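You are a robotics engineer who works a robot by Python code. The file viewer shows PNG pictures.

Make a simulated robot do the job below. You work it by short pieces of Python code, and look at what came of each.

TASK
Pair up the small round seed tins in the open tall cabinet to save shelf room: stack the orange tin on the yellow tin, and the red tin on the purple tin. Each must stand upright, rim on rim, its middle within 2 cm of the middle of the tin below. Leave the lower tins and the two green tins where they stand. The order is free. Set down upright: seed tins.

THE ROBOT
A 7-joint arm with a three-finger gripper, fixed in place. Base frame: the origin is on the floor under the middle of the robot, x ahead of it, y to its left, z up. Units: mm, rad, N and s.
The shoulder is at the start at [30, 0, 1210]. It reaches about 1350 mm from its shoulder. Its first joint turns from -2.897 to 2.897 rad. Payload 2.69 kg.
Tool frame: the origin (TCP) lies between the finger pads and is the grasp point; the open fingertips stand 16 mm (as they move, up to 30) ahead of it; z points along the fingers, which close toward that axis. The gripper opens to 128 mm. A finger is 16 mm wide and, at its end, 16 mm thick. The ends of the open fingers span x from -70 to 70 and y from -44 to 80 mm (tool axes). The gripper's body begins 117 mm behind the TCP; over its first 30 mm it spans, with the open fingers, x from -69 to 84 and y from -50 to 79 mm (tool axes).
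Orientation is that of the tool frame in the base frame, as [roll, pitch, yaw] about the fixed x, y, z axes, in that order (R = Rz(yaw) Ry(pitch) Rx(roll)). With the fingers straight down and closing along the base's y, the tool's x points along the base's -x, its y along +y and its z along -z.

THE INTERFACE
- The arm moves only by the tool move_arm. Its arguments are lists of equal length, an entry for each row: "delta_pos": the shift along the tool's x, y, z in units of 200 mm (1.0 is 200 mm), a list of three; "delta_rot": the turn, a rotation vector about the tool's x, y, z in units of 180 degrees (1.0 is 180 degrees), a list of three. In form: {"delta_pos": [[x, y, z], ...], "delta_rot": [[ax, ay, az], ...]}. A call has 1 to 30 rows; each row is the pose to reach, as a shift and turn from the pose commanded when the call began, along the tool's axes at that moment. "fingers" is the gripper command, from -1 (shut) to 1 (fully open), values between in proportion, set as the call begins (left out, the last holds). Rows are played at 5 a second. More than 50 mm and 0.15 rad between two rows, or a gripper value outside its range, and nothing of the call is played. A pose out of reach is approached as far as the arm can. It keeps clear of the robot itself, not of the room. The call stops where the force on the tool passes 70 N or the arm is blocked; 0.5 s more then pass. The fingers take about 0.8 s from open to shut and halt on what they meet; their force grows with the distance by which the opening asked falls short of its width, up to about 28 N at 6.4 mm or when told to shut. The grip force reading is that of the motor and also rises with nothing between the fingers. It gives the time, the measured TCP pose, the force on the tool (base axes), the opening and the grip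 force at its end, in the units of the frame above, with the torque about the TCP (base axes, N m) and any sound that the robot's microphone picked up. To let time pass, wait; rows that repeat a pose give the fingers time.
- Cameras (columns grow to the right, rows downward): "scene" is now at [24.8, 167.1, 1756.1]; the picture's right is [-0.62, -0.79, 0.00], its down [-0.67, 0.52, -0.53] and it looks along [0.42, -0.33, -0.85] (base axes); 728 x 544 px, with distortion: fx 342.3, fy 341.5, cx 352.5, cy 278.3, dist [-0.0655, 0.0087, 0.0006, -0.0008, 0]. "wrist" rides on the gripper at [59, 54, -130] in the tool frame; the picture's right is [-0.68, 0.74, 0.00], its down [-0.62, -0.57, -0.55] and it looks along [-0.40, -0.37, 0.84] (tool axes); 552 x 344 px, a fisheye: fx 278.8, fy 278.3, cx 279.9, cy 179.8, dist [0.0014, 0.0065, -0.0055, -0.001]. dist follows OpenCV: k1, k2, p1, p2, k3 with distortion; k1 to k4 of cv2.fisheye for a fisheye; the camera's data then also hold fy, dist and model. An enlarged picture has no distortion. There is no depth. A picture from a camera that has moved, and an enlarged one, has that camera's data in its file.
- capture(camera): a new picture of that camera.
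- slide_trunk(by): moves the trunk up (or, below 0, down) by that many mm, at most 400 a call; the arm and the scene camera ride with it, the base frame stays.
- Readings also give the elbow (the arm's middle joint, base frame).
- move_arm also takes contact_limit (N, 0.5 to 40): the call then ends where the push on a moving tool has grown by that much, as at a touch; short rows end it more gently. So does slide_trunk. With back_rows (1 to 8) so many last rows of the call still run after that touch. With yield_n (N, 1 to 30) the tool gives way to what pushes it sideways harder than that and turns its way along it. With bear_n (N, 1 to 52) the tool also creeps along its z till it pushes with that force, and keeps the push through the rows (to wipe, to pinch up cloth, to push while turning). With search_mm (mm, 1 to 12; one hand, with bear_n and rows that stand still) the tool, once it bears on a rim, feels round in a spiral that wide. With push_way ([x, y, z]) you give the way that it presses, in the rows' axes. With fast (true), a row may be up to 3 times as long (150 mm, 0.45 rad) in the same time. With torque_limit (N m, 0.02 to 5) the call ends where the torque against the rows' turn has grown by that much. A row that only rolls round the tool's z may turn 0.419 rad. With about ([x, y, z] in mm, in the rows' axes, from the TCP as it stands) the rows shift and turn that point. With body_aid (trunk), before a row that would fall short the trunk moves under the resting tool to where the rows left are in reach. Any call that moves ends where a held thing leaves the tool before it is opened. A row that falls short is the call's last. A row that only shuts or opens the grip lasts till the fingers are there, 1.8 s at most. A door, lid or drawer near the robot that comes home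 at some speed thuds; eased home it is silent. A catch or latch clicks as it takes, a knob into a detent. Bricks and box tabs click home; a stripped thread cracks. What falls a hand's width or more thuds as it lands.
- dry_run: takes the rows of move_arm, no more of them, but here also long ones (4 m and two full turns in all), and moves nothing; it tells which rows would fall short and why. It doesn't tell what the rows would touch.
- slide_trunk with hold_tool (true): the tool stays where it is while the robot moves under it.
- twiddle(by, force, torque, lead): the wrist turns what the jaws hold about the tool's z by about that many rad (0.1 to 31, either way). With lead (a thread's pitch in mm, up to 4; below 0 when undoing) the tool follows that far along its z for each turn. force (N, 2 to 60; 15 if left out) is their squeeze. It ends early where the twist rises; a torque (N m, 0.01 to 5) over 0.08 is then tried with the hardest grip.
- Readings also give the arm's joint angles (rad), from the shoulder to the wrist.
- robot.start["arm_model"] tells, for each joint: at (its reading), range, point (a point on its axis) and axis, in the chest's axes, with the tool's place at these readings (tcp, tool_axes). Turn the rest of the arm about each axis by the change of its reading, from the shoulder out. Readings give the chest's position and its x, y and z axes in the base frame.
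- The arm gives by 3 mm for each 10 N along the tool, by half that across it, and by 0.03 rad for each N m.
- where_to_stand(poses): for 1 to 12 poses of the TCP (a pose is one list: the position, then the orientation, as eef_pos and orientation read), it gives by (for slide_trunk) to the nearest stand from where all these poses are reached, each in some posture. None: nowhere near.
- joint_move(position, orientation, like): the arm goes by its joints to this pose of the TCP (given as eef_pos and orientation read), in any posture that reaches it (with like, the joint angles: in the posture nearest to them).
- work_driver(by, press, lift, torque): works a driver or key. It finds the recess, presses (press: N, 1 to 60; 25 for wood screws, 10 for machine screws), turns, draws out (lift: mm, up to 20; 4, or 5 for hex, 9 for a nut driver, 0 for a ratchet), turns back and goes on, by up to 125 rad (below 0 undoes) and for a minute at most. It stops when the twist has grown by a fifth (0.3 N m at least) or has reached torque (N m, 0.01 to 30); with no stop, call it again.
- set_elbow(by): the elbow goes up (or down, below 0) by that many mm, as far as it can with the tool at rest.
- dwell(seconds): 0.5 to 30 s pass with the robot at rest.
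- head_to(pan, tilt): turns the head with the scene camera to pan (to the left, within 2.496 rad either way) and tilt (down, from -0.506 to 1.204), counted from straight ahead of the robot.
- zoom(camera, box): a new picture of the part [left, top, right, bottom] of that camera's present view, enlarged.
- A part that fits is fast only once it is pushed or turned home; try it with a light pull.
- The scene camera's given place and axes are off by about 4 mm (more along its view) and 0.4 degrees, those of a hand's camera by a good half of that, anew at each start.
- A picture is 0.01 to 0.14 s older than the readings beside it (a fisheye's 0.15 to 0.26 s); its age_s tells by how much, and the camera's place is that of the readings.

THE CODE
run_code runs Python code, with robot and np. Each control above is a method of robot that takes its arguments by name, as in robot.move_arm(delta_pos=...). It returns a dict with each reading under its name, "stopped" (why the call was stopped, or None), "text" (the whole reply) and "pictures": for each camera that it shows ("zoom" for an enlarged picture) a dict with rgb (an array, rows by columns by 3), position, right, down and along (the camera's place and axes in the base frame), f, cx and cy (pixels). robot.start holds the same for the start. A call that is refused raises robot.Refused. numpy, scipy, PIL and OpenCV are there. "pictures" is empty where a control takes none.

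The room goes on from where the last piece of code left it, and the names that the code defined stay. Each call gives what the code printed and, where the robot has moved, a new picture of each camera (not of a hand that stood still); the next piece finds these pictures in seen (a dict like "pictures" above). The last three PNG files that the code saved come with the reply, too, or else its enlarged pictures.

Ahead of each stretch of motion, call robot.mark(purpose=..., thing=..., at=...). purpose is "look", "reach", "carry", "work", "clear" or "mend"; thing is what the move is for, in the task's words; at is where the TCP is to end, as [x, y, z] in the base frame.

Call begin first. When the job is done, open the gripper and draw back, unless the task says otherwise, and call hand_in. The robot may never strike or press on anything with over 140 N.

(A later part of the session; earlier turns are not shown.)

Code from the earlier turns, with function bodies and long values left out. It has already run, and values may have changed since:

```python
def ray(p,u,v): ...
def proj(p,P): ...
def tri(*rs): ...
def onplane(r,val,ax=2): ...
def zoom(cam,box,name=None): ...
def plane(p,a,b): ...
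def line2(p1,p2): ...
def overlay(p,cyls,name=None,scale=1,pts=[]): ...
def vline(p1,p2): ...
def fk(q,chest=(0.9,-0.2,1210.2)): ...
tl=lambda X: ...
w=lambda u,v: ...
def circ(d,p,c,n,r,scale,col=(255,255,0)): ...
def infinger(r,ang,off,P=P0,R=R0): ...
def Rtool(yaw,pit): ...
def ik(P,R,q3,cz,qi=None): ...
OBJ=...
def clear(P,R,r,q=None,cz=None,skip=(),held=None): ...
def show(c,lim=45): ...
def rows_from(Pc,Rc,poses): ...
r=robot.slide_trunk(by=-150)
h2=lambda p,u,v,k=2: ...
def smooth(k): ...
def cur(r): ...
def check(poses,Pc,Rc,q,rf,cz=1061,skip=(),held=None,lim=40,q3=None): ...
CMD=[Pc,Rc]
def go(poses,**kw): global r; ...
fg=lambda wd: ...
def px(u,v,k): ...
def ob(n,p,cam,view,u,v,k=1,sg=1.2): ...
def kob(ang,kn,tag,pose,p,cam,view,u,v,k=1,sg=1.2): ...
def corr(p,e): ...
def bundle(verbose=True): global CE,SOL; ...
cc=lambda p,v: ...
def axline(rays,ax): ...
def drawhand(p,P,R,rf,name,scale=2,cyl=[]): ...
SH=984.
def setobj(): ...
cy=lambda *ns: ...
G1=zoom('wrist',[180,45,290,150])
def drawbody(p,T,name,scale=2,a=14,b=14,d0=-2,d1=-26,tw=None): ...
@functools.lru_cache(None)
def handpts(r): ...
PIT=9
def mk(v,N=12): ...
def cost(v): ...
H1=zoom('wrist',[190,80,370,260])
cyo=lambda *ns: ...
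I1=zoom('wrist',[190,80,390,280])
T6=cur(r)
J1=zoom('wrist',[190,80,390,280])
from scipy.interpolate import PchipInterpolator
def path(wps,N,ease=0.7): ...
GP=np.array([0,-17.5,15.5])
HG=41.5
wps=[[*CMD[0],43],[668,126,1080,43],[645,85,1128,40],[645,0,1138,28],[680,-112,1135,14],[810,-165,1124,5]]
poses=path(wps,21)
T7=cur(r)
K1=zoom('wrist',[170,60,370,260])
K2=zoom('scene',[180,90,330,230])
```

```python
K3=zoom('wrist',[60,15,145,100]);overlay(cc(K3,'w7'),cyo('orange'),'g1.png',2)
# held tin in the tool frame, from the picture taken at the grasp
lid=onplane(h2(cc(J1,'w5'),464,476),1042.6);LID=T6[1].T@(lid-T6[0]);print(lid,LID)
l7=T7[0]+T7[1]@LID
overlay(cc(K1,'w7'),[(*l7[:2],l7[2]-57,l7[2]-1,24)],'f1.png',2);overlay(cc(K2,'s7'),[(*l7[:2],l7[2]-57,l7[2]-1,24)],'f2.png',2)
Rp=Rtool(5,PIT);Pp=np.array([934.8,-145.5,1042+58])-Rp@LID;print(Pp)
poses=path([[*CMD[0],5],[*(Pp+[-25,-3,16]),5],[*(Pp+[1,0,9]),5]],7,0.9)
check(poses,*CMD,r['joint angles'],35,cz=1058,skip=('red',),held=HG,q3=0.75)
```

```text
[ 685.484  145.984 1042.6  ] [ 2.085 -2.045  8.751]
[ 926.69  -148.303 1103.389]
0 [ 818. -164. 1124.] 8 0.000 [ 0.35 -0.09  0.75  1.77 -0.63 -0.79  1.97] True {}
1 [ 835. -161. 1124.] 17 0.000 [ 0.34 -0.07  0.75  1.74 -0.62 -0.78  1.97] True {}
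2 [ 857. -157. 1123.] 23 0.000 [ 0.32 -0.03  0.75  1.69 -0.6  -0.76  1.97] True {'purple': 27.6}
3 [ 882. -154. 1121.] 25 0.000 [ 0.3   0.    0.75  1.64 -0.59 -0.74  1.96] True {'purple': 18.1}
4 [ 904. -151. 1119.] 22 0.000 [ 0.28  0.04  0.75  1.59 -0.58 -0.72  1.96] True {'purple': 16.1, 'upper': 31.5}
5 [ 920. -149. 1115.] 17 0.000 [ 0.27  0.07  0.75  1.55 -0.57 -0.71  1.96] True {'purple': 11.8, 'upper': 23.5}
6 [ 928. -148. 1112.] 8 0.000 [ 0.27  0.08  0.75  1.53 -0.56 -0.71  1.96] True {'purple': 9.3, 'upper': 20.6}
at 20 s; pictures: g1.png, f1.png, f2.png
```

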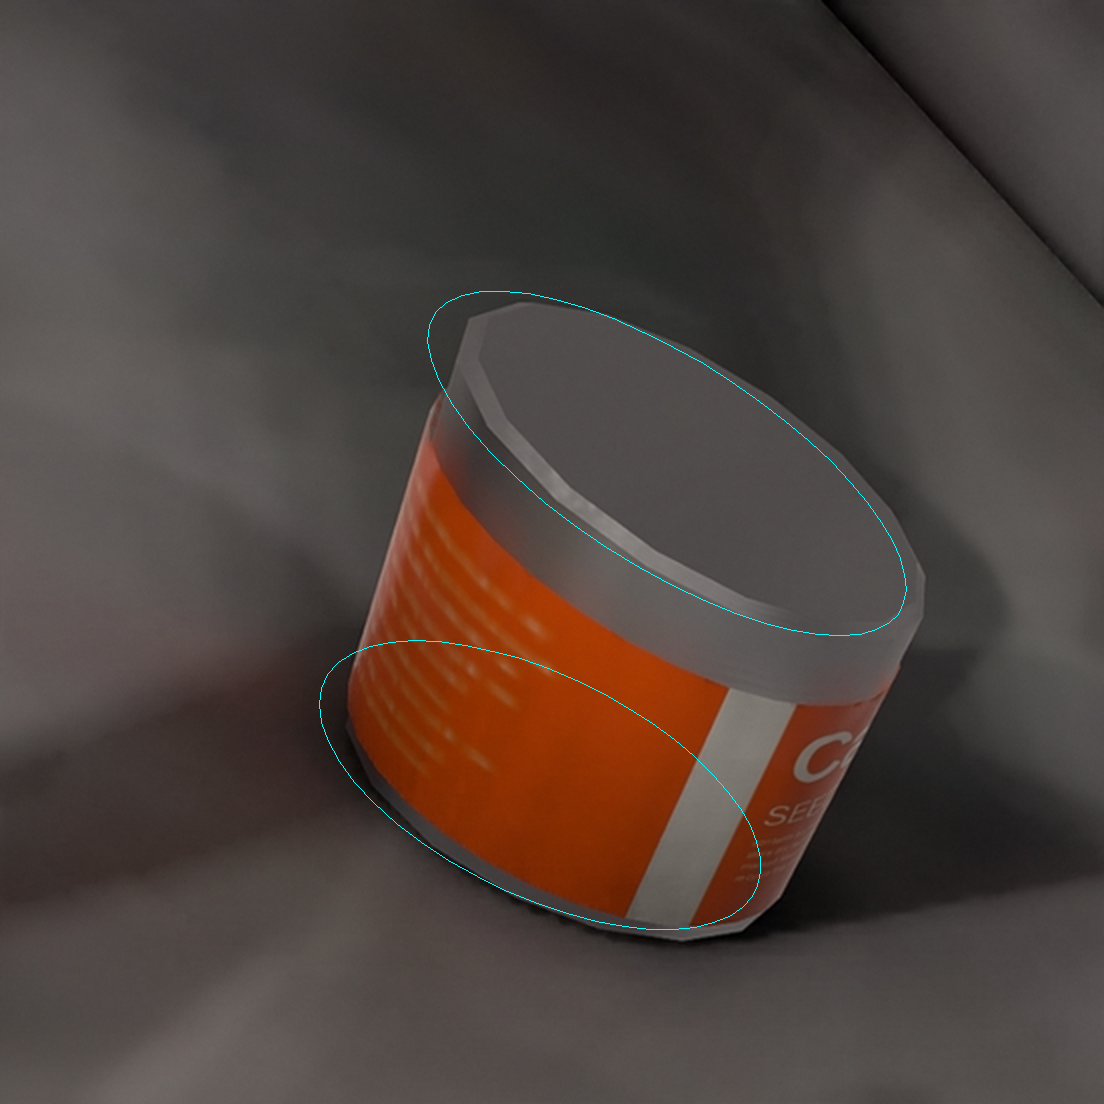

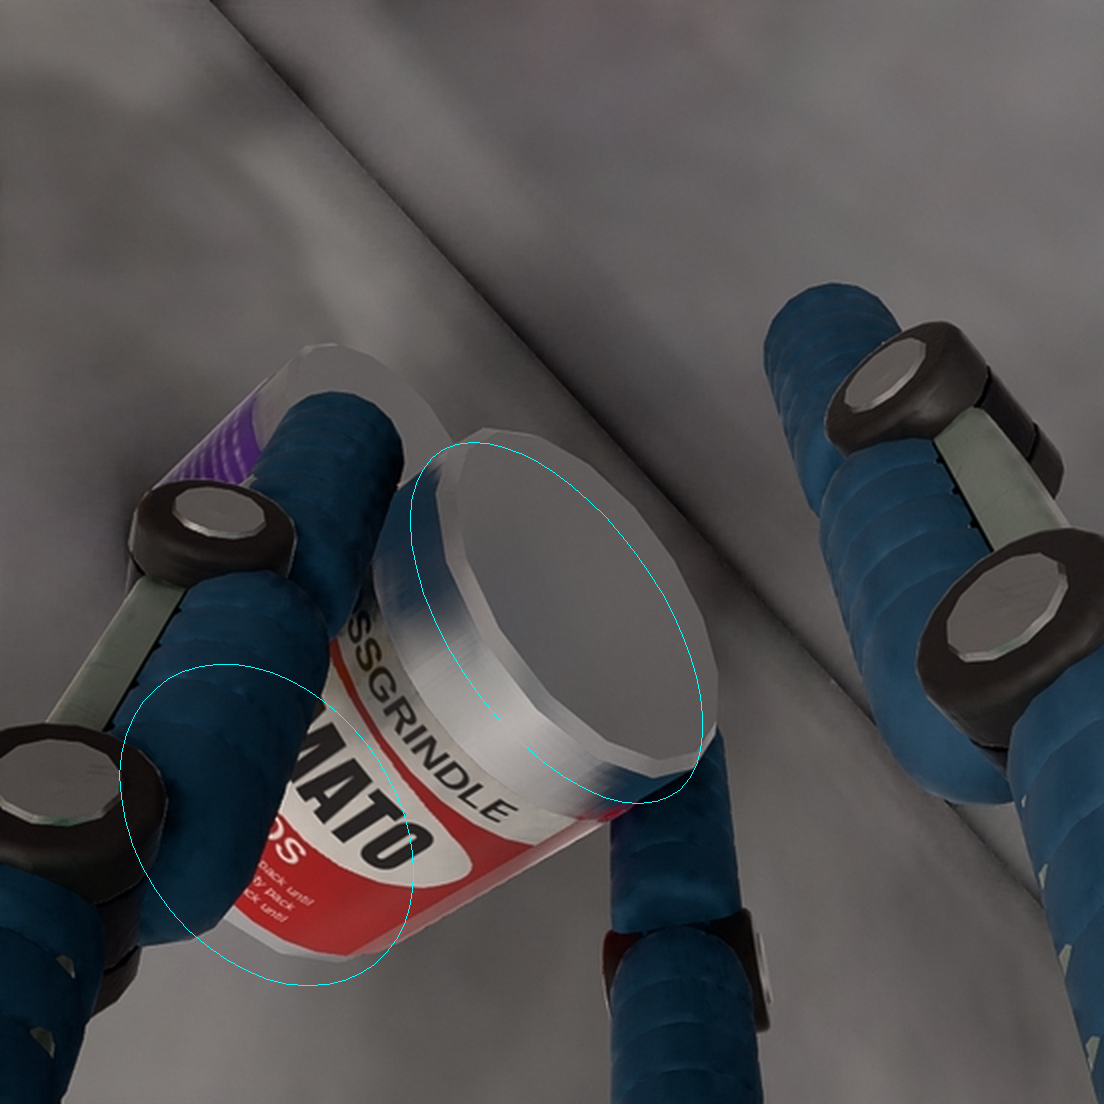

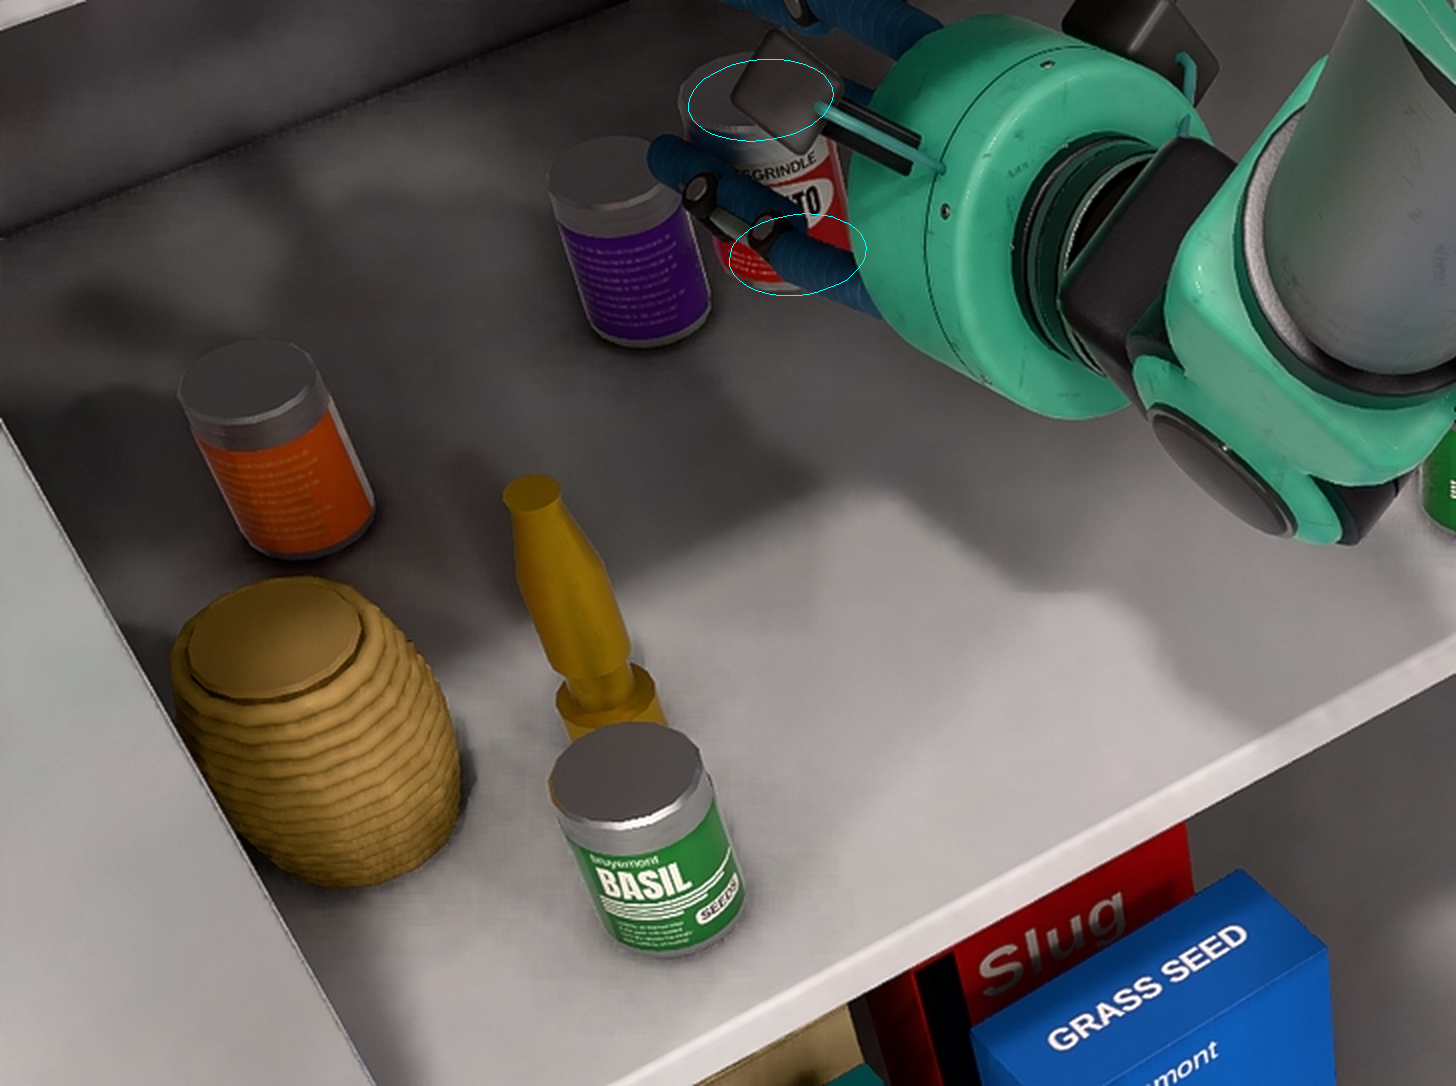

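```python
ob('orange',K3,'w','w7',696,456,2,2.5)
ob('orange',K2,'s','s7',248,380,2);ob('purple',K2,'s','s7',611,171,2);ob('basil',K2,'s','s7',626,771,2);ob('nozzle',K2,'s','s7',531,493,2);ob('twine',K2,'s','s7',274,637,2,2)
ob('purple',K1,'w','w7',370,436,2,2.5)
ob('red',H1,'w','w4',504,461,2,1.5);ob('red',I1,'w','w5',470,488,2,1.5);ob('red',G1,'w','w3',812,360,2,3)
VE=bundle()
PC=np.array([58.9,55.5,-130.3])
def lid_in_tool(p,T,u,v):
    d=T[1].T@h2(p,u,v)[1];return PC+d*(0-PC[0])/d[0]
LID=lid_in_tool(cc(K1,'w7'),T7,584,595);print(LID)
for n in ('purple','orange','yellow','lettuce','basil','nozzle','twine'): OBJ[n][:2]=SOL[n][:2];OBJ[n][3]=SOL[n][2]
Pp=SOL['purple']+[0,0,58]-Rp@LID;print(Pp)
assert 9<LID[2]<18 and abs(Pp[0]-923)<7
poses=path([[*CMD[0],5],[*(Pp+[-25,-3,18]),5],[*(Pp+[1.5,0,11]),5]],7,0.9)
robot.mark(purpose='carry',thing='red tin',at=Pp.tolist())
go(poses)
r8=r;T8=cur(r);l8=T8[0]+T8[1]@LID;print('lid',l8)
L1=zoom('wrist',[150,110,330,290]);L2=zoom('scene',[190,60,311,151])
cyl=cyo('purple')+[(*l8[:2],l8[2]-57,l8[2]-1,24)]
overlay(cc(L1,'w8'),cyl,'f1.png',2);overlay(cc(L2,'s8'),cyl,'f2.png',2)
```

```text
cost 39.05195187193408 83 {'s': array([ 4.002,  2.68 , -0.55 , -0.005,  0.005, -0.001]), 'w': array([ 0.848, -1.369, -0.415,  0.003, -0.002, -0.002])} {'k170': array([ 51.567, -53.935]), 'k1o': array([ 80.677, -66.376]), 'k270': array([ 50.172, -11.761]), 'k2o': array([ 79.785, -24.176])} 8.954373400318547
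basil [ 645.6    3.9 1041.7] [1.3 0.8 1.1]
lettuce [ 640.3 -334.4 1041.9] [1.3 1.5 1.1]
nozzle [ 730.9  -20.9 1081.3] [2.3 1.  1.8]
orange [ 900.7   15.6 1042. ] [1.6 1.  1.1]
purple [ 934.4 -145.3 1041.8] [2.1 1.2 1.1]
red [ 687.7  145.3 1041.8] [2.2 0.9 1.1]
red0 [ 646.3   87.8 1040. ] [1.9 0.8 1.5]
twine [ 745.1   68.4 1060.7] [2.2 0.9 1.6]
yellow [ 700.9 -412.6 1042. ] [1.5 1.8 1.1]
[-0.    -3.865 15.282]
[ 919.939 -146.579 1106.058]
clock: 21.9
eef_pos: [919.4, -145.9, 1114.5]
orientation: [1.731, -0.002, 1.659]
force: [0.1, -0.2, 0.6]
moment: [-0.02, -0.02, -0.02]
gripper_width: 54.0
finger_force: 17.0
joint angles: [0.271, -0.012, 0.883, 1.454, -0.592, -0.672, 1.997]
elbow: [255.5, -61.8, 1475.8]
joints allow a turn about the tool's z of: [1.047, -5.236]
trunk travel left (down, up): [-7.0, 343.0]
chest position: [0.8, 0.7, 1055.9]
chest axes: [[1.0, -0.0004, -0.0002], [0.0004, 1.0, 0.0], [0.0002, 0.0, 1.0]]
head pan, tilt: [-0.665, 1.012]
stopped None err [-2.039  0.679 -2.558] [0.098 0.188 0.054]
lid [ 933.812 -144.613 1108.247]
at 22 s; pictures: scene, wrist, f1.png, f2.png
```

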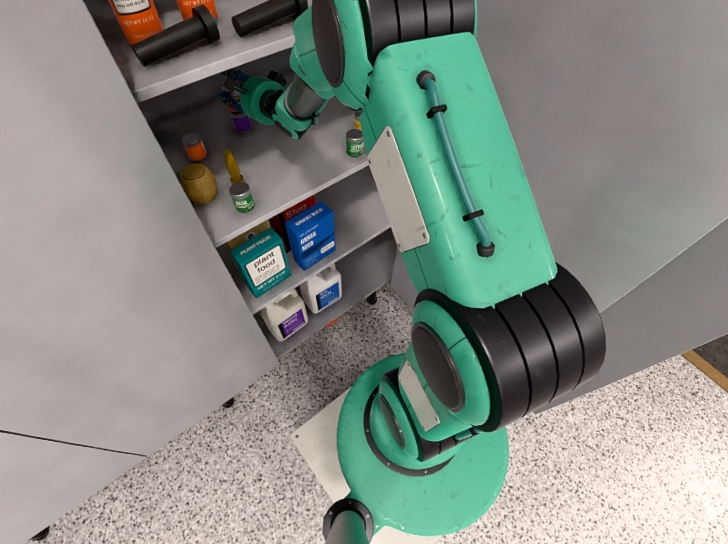

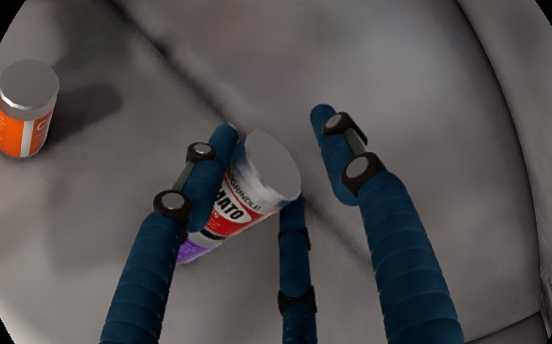

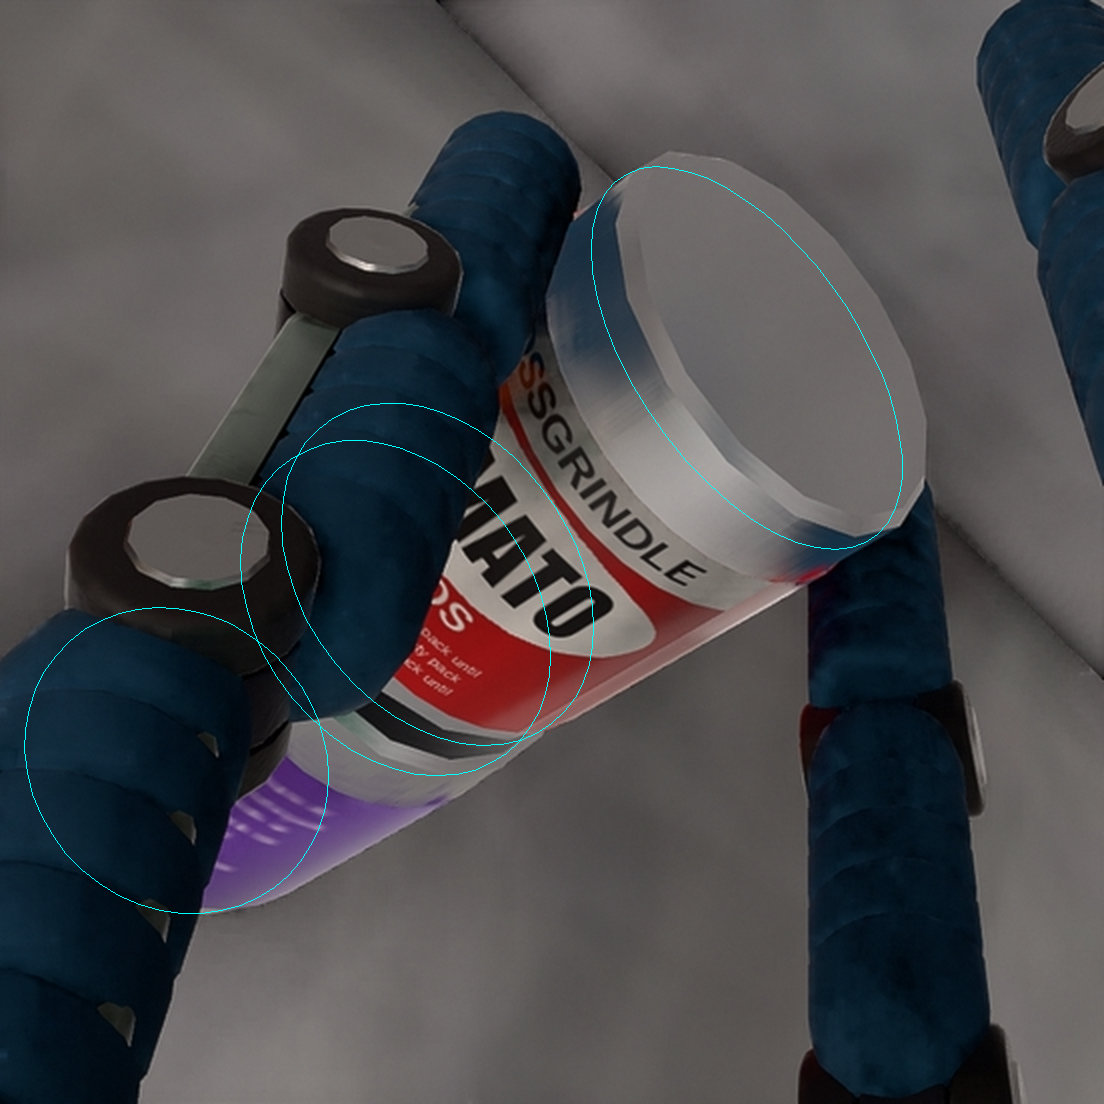

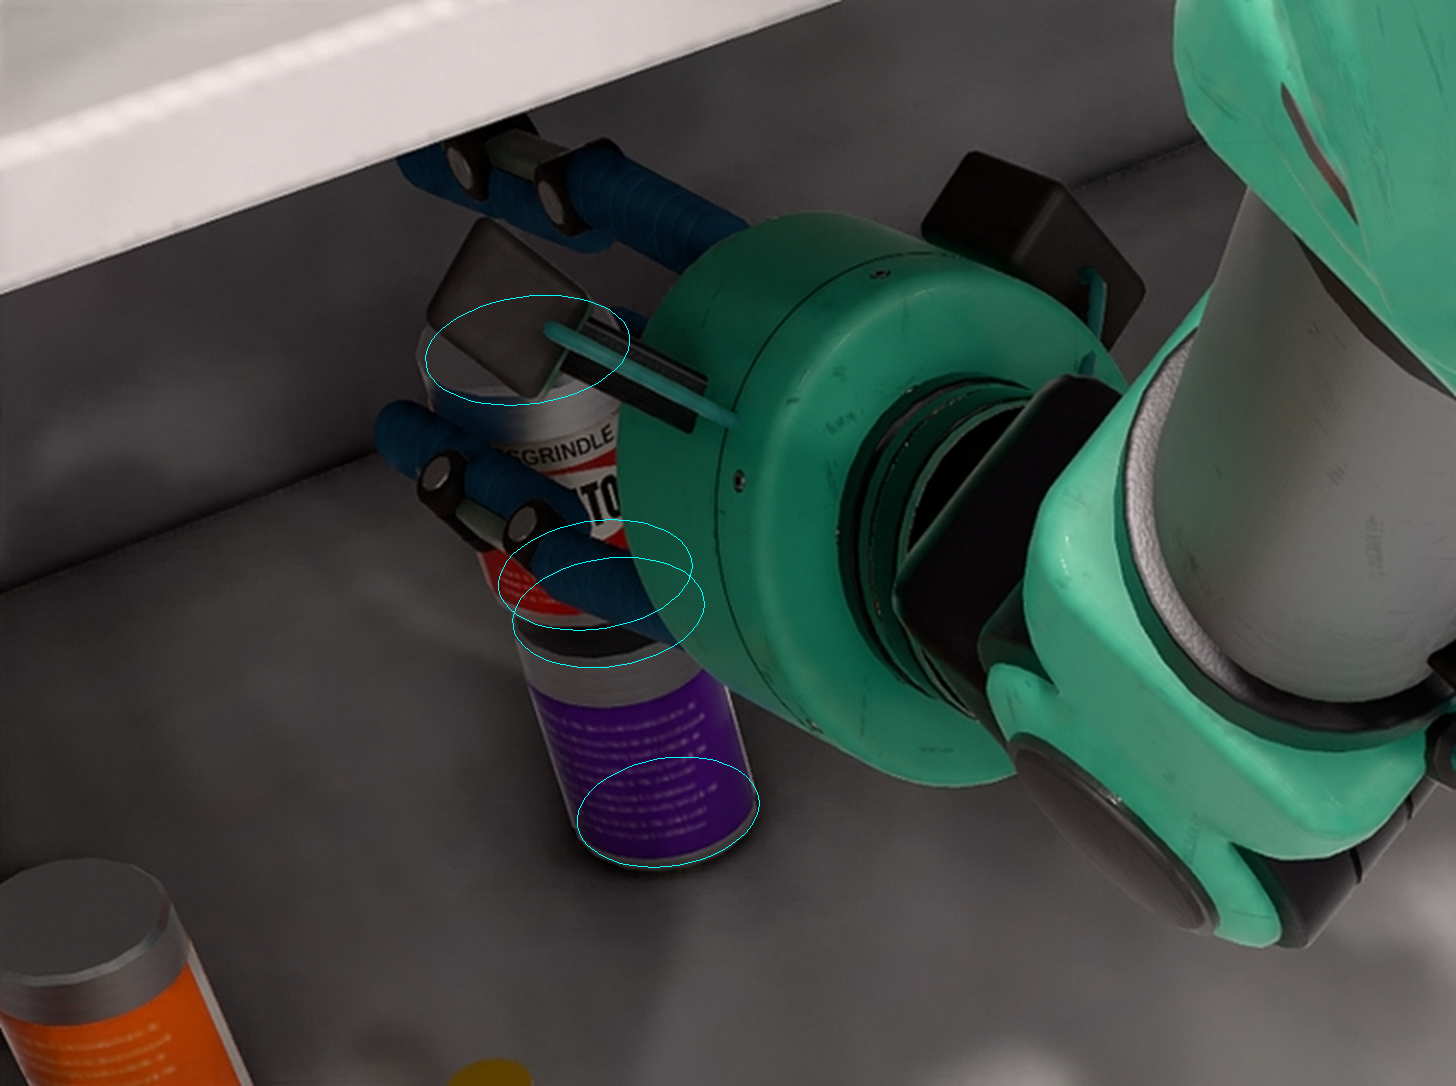

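```python
Ps=CMD[0].copy()
poses=[(Ps+[0,-1.0*min(1,dz/4),-dz],Rp) for dz in (2.5,5,6.5,7.5,8.5,9.5,10.5,11.5)]
go(poses,contact_limit=2.5)
r9=r;T9=cur(r)
M1=zoom('wrist',[150,110,330,290]);M2=zoom('scene',[190,60,311,151])
overlay(M1,[],'f1.png',2);overlay(M2,[],'f2.png',2)
```

```text
clock: 23.7
eef_pos: [921.5, -146.9, 1104.5]
orientation: [1.729, -0.002, 1.658]
force: [-0.6, -0.4, 1.3]
moment: [-0.05, -0.03, 0.01]
gripper_width: 54.0
finger_force: 16.7
joint angles: [0.271, -0.003, 0.892, 1.452, -0.581, -0.686, 1.983]
elbow: [261.6, -65.0, 1467.4]
joints allow a turn about the tool's z of: [1.047, -5.236]
trunk travel left (down, up): [-7.0, 343.0]
chest position: [0.6, 0.7, 1056.0]
chest axes: [[1.0, -0.0004, 0.0], [0.0004, 1.0, 0.0], [0.0, 0.0, 1.0]]
head pan, tilt: [-0.665, 1.012]
stopped None err [ 0.061  0.679 -1.058] [ 0.109  0.074 -0.004]
at 24 s; pictures: scene, wrist, f1.png, f2.png
```

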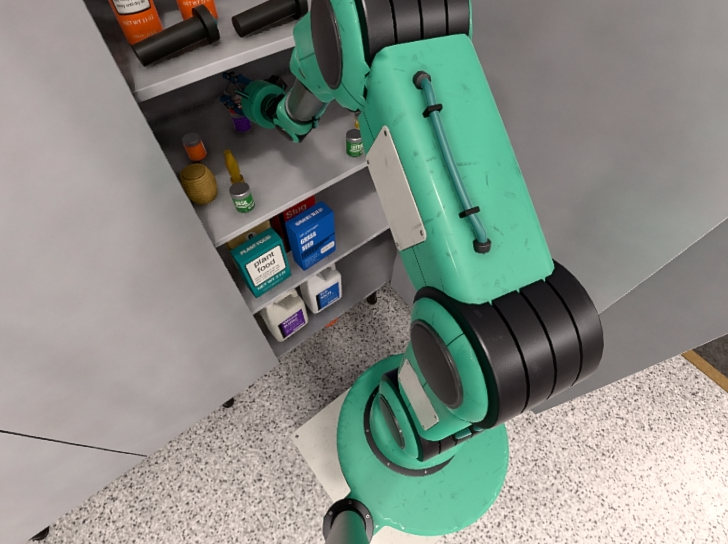

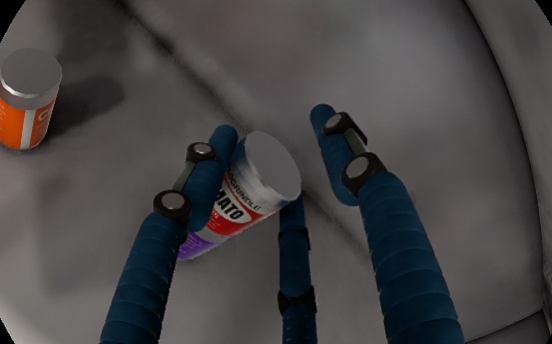

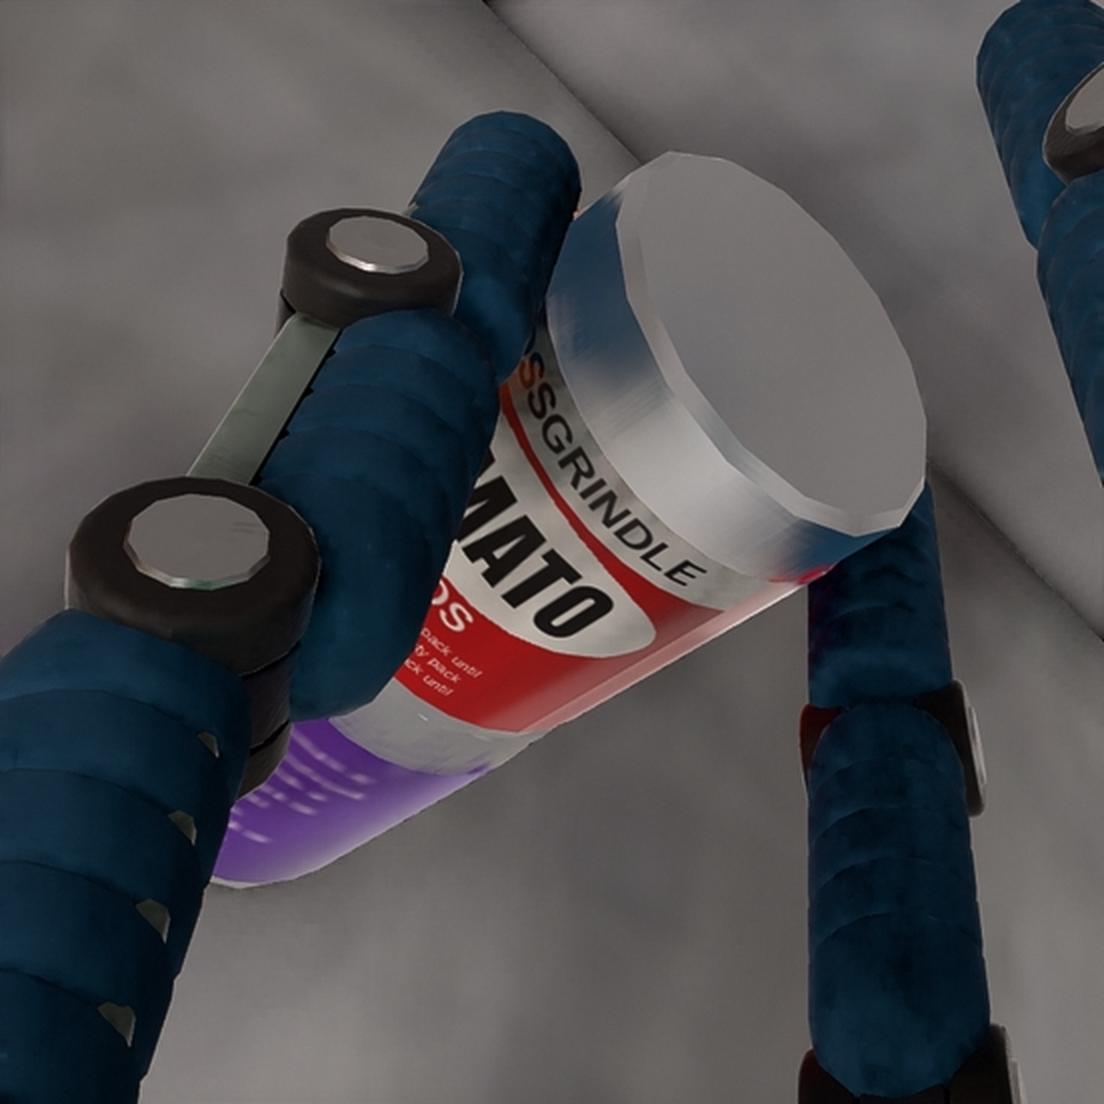

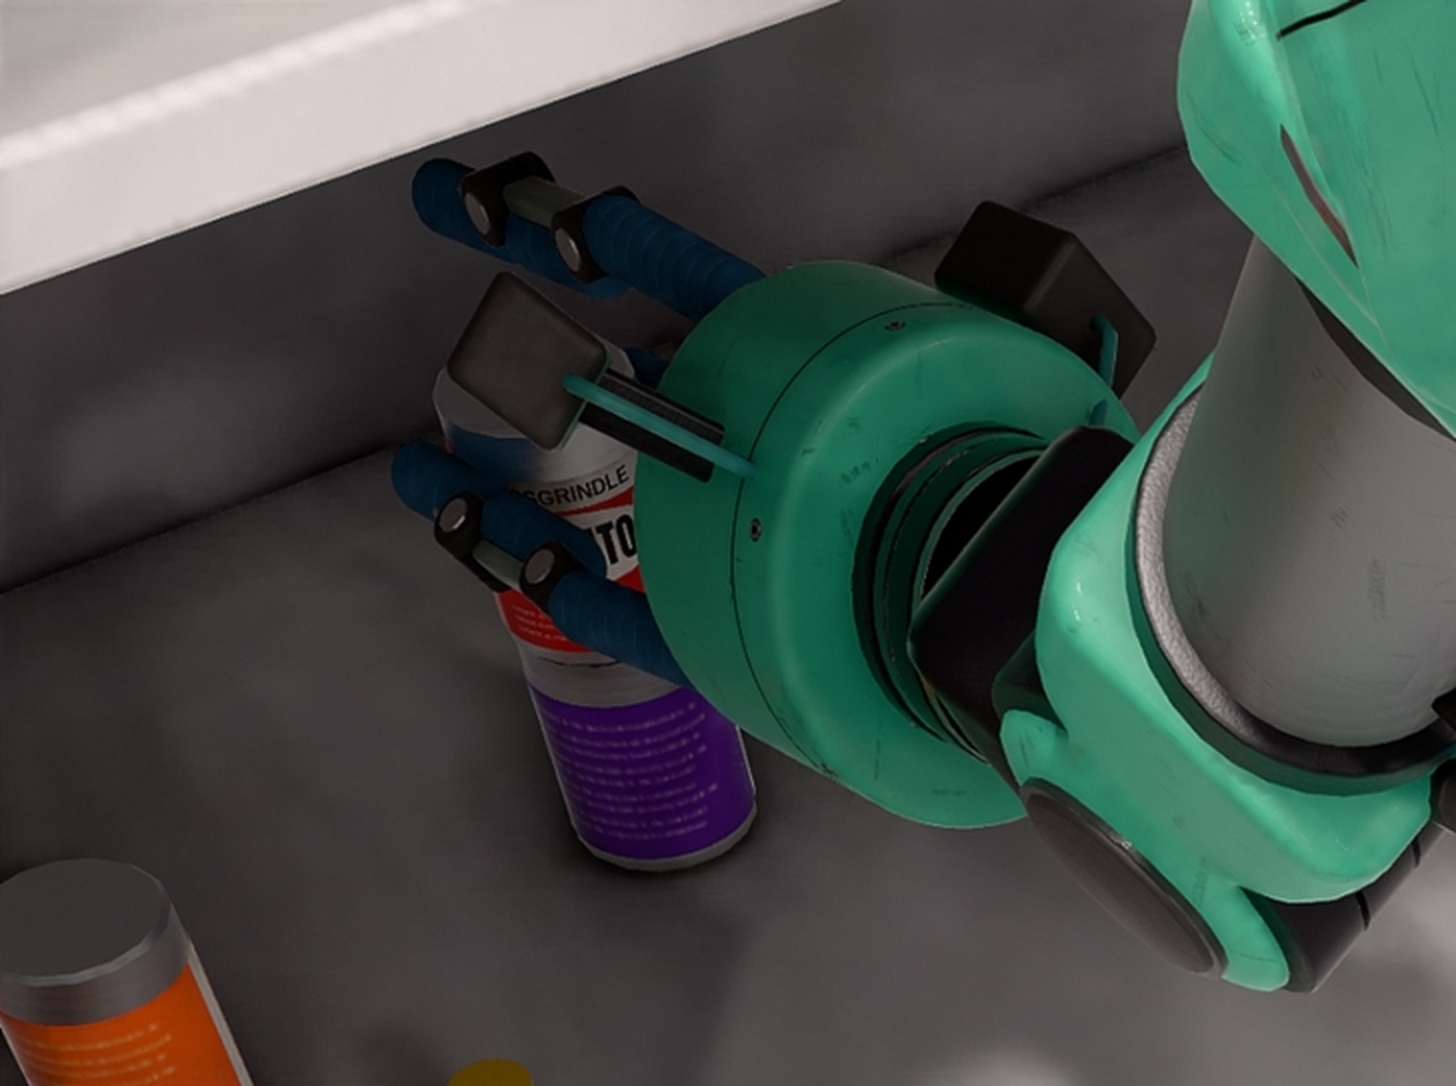

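```python
OBJ['red']=[*SOL['purple'][:2],24,1100]
GP=np.array([0,-18.5,13.]);HG=39.
for pit in (5,9):
  for yaw in (34,38,42):
    R=Rtool(yaw,pit);P=np.array([*SOL['orange'][:2],SH+HG])-R@GP
    for q3 in (0.7,0.9):
        q,ok=ik(P,R,q3,1056,r['joint angles']);print(pit,yaw,P.round(),q.round(2),ok,show(clear(P,R,48,q,1056),60))
PO=6
Ro=Rtool(40,PO);Po=np.array([*SOL['orange'][:2],SH+HG+1])-Ro@GP
Pa=Po-45*Ro[:,2]+[0,0,3]
Ps=CMD[0].copy()
wps=[[*Ps,5,9],[*(Ps-45*Rp[:,2]*[1,1,0.3]),5,9],[845,-140,1104,9,8.5],[836,-85,1080,26,7],[848,-42,1060,38,6],[*Pa,40,PO]]
poses=path(wps,15)
check(poses,*CMD,r['joint angles'],48,cz=1056,q3=0.8)
```

```text
5 34 [ 891.    9. 1043.] [ 0.23  0.23  0.7   1.58 -0.97 -1.08  2.08] True {'nozzle': -1.6, 'orange': 9.3, 'shelf': 18.4, 'upper': 25.8, 'twine': 32.5}
5 34 [ 891.    9. 1043.] [ 0.23  0.12  0.9   1.44 -0.99 -1.06  2.13] True {'nozzle': -1.6, 'orange': 9.3, 'shelf': 18.4, 'twine': 32.5, 'upper': 39.1}
5 38 [ 892.    9. 1043.] [ 0.25  0.25  0.7   1.54 -1.07 -1.12  2.13] True {'nozzle': 8.8, 'orange': 9.3, 'shelf': 18.4, 'upper': 19.8, 'twine': 36.1}
5 38 [ 892.    9. 1043.] [ 0.25  0.15  0.9   1.4  -1.09 -1.1   2.18] True {'nozzle': 8.8, 'orange': 9.3, 'shelf': 18.4, 'upper': 33.1, 'twine': 36.1}
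5 42 [ 892.    8. 1043.] [ 0.27  0.28  0.7   1.5  -1.15 -1.16  2.17] True {'orange': 9.3, 'upper': 13.6, 'nozzle': 15.0, 'shelf': 18.4, 'twine': 40.0, 'red': 57.6, 'purple': 57.6}
5 42 [ 892.    8. 1043.] [ 0.27  0.17  0.9   1.36 -1.18 -1.14  2.22] True {'orange': 9.3, 'nozzle': 15.0, 'shelf': 18.4, 'upper': 27.3, 'twine': 40.0, 'red': 57.6, 'purple': 57.6}
9 34 [ 893.   10. 1043.] [ 0.22  0.21  0.7   1.58 -1.02 -1.    2.13] True {'nozzle': -1.9, 'orange': 9.3, 'shelf': 22.2, 'upper': 22.8, 'twine': 32.6}
9 34 [ 893.   10. 1043.] [ 0.22  0.1   0.9   1.43 -1.05 -0.98  2.18] True {'nozzle': -1.9, 'orange': 9.3, 'shelf': 22.2, 'twine': 32.6, 'upper': 35.2}
9 38 [ 893.    9. 1043.] [ 0.24  0.23  0.7   1.54 -1.12 -1.04  2.18] True {'nozzle': 9.0, 'orange': 9.3, 'upper': 16.3, 'shelf': 22.2, 'twine': 36.1}
9 38 [ 893.    9. 1043.] [ 0.24  0.12  0.9   1.39 -1.15 -1.02  2.23] True {'nozzle': 9.0, 'orange': 9.3, 'shelf': 22.2, 'upper': 28.9, 'twine': 36.1}
9 42 [ 893.    9. 1043.] [ 0.26  0.25  0.7   1.49 -1.21 -1.09  2.23] True {'orange': 9.3, 'upper': 9.8, 'nozzle': 19.6, 'shelf': 22.2, 'twine': 40.0, 'red': 57.6, 'purple': 57.6}
9 42 [ 893.    9. 1043.] [ 0.26  0.15  0.9   1.35 -1.24 -1.07  2.28] True {'orange': 9.3, 'nozzle': 19.6, 'shelf': 22.2, 'upper': 22.7, 'twine': 40.0, 'red': 57.6, 'purple': 57.6}
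0 [ 914. -149. 1106.] 8 0.000 [ 0.28  0.04  0.8   1.53 -0.57 -0.72  1.96] True {'red': 7.4, 'purple': 32.3, 'upper': 33.2}
1 [ 903. -151. 1107.] 12 0.000 [ 0.28  0.02  0.8   1.56 -0.57 -0.73  1.96] True {'red': 9.4, 'purple': 33.9, 'upper': 39.4}
2 [ 888. -151. 1108.] 14 0.000 [ 0.29 -0.    0.8   1.59 -0.58 -0.74  1.96] True {'red': 16.8, 'purple': 37.8}
3 [ 872. -151. 1108.] 17 0.003 [ 0.3  -0.03  0.8   1.63 -0.58 -0.76  1.95] True {'red': 29.5}
4 [ 851. -145. 1106.] 21 0.038 [ 0.32 -0.05  0.8   1.68 -0.64 -0.8   1.98] True {'red': 39.3}
5 [ 843. -135. 1102.] 13 0.056 [ 0.33 -0.05  0.8   1.69 -0.71 -0.84  2.01] True {'red': 39.7}
6 [ 839. -121. 1096.] 16 0.078 [ 0.34 -0.03  0.8   1.68 -0.8  -0.9   2.05] True {'red': 35.7}
7 [ 837. -104. 1089.] 19 0.092 [ 0.35 -0.    0.8   1.67 -0.9  -0.96  2.09] True {'red': 34.3, 'nozzle': 38.7, 'purple': 38.9}
8 [ 836.  -88. 1081.] 18 0.088 [ 0.36  0.03  0.8   1.65 -0.99 -1.02  2.12] True {'nozzle': 28.3, 'red': 37.6, 'purple': 39.4}
9 [ 837.  -73. 1074.] 16 0.080 [ 0.36  0.06  0.8   1.62 -1.06 -1.07  2.15] True {'nozzle': 21.5}
10 [ 841.  -60. 1068.] 15 0.075 [ 0.36  0.09  0.8   1.58 -1.13 -1.11  2.17] True {'nozzle': 18.4}
11 [ 846.  -47. 1062.] 15 0.053 [ 0.35  0.12  0.8   1.55 -1.17 -1.14  2.18] True {'nozzle': 16.9, 'orange': 35.0}
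12 [ 851.  -36. 1057.] 13 0.028 [ 0.34  0.14  0.8   1.53 -1.18 -1.15  2.19] True {'nozzle': 16.3, 'orange': 29.8, 'shelf': 35.3}
13 [ 855.  -26. 1054.] 11 0.015 [ 0.32  0.15  0.8   1.52 -1.18 -1.15  2.19] True {'nozzle': 15.2, 'orange': 25.6, 'shelf': 31.7}
14 [ 858.  -20. 1051.] 7 0.006 [ 0.31  0.16  0.8   1.52 -1.18 -1.15  2.19] True {'nozzle': 14.6, 'orange': 23.3, 'shelf': 29.3, 'twine': 39.2}
at 24 s; pictures: none, as the robot has not moved
```

```python
PO=7
Ro=Rtool(40.5,PO);Po=np.array([*SOL['orange'][:2],SH+HG+1])-Ro@GP
Pa=Po-35*Ro[:,2]+[0,0,3]
Pb=Ps-55*Rp[:,2]*[1,1,0.3]
robot.mark(purpose='clear',thing='red tin',at=Pb.tolist())
go([tuple(CMD)],fingers=fg(80))
assert r['gripper_width']>75
go([(Ps+(Pb-Ps)*k,Rp) for k in (0.15,0.42,0.72,1)])
assert r['stopped'] is None
poses=path([[*Pb,5,9],[845,-140,1104,9,8.5],[838,-85,1080,27,7.5],[851,-42,1060,39,PO],[*Pa,40.5,PO]],11)
print([show(clear(P,R,48),20) for P,R in poses])
robot.mark(purpose='reach',thing='orange tin',at=Po.tolist())
go(poses)
r10=r;T10=cur(r)
N1=zoom('wrist',[170,70,370,270]);N2=zoom('scene',[165,70,345,230])
overlay(cc(N1,'w10'),cyo('orange'),'f1.png',2);overlay(cc(N2,'s10'),cyo('orange','purple','red'),'f2.png',2)
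```

```text
clock: 24.7
eef_pos: [920.5, -147.1, 1103.0]
orientation: [1.729, -0.002, 1.658]
force: [0.3, 0.7, -0.2]
mean force: [0.1, 0.45, 0.94]
moment: [-0.01, 0.02, 0.0]
gripper_width: 79.6
finger_force: 0.0
joint angles: [0.272, -0.002, 0.894, 1.452, -0.581, -0.688, 1.981]
elbow: [261.9, -62.5, 1470.4]
joints allow a turn about the tool's z of: [1.047, -5.236]
trunk travel left (down, up): [-7.0, 343.0]
chest position: [0.7, 0.7, 1055.9]
chest axes: [[1.0, -0.0004, -0.0001], [0.0004, 1.0, 0.0], [0.0001, 0.0, 1.0]]
head pan, tilt: [-0.665, 1.012]
stopped None err [-0.939  0.479 -2.558] [ 0.109  0.074 -0.004]
clock: 26.1
eef_pos: [866.5, -153.5, 1105.5]
orientation: [1.729, -0.002, 1.658]
force: [0.5, 0.1, -0.1]
moment: [0.01, 0.0, -0.01]
gripper_width: 79.6
finger_force: 0.1
joint angles: [0.307, -0.098, 0.913, 1.566, -0.606, -0.733, 1.981]
elbow: [223.7, -61.3, 1487.5]
joints allow a turn about the tool's z of: [1.047, -5.236]
trunk travel left (down, up): [-7.0, 343.0]
chest position: [0.7, 0.7, 1055.9]
chest axes: [[1.0, -0.0004, 0.0], [0.0004, 1.0, 0.0], [0.0, 0.0, 1.0]]
head pan, tilt: [-0.667, 1.012]
stopped None err [-0.823 -1.186 -2.639] [ 0.109  0.074 -0.004]
[{}, {}, {}, {}, {}, {}, {}, {}, {'nozzle': 19.4}, {'nozzle': 18.7}, {'orange': 17.3, 'nozzle': 18.0}]
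clock: 28.8
eef_pos: [867.2, -12.5, 1049.0]
orientation: [1.695, -0.004, 2.274]
force: [-0.8, -0.4, 1.1]
moment: [-0.02, 0.07, 0.07]
gripper_width: 79.6
finger_force: 0.1
joint angles: [0.298, 0.124, 0.873, 1.442, -1.199, -1.114, 2.229]
elbow: [307.6, -82.3, 1441.6]
joints allow a turn about the tool's z of: [0.873, -5.411]
trunk travel left (down, up): [-7.0, 343.0]
chest position: [0.6, 0.7, 1055.9]
chest axes: [[1.0, -0.0004, 0.0], [0.0004, 1.0, 0.0], [0.0, 0.0, 1.0]]
head pan, tilt: [-0.667, 1.012]
stopped None err [ 0.964  1.367 -2.212] [ 0.099  0.237 -0.209]
at 29 s; pictures: scene, wrist, f1.png, f2.png
```

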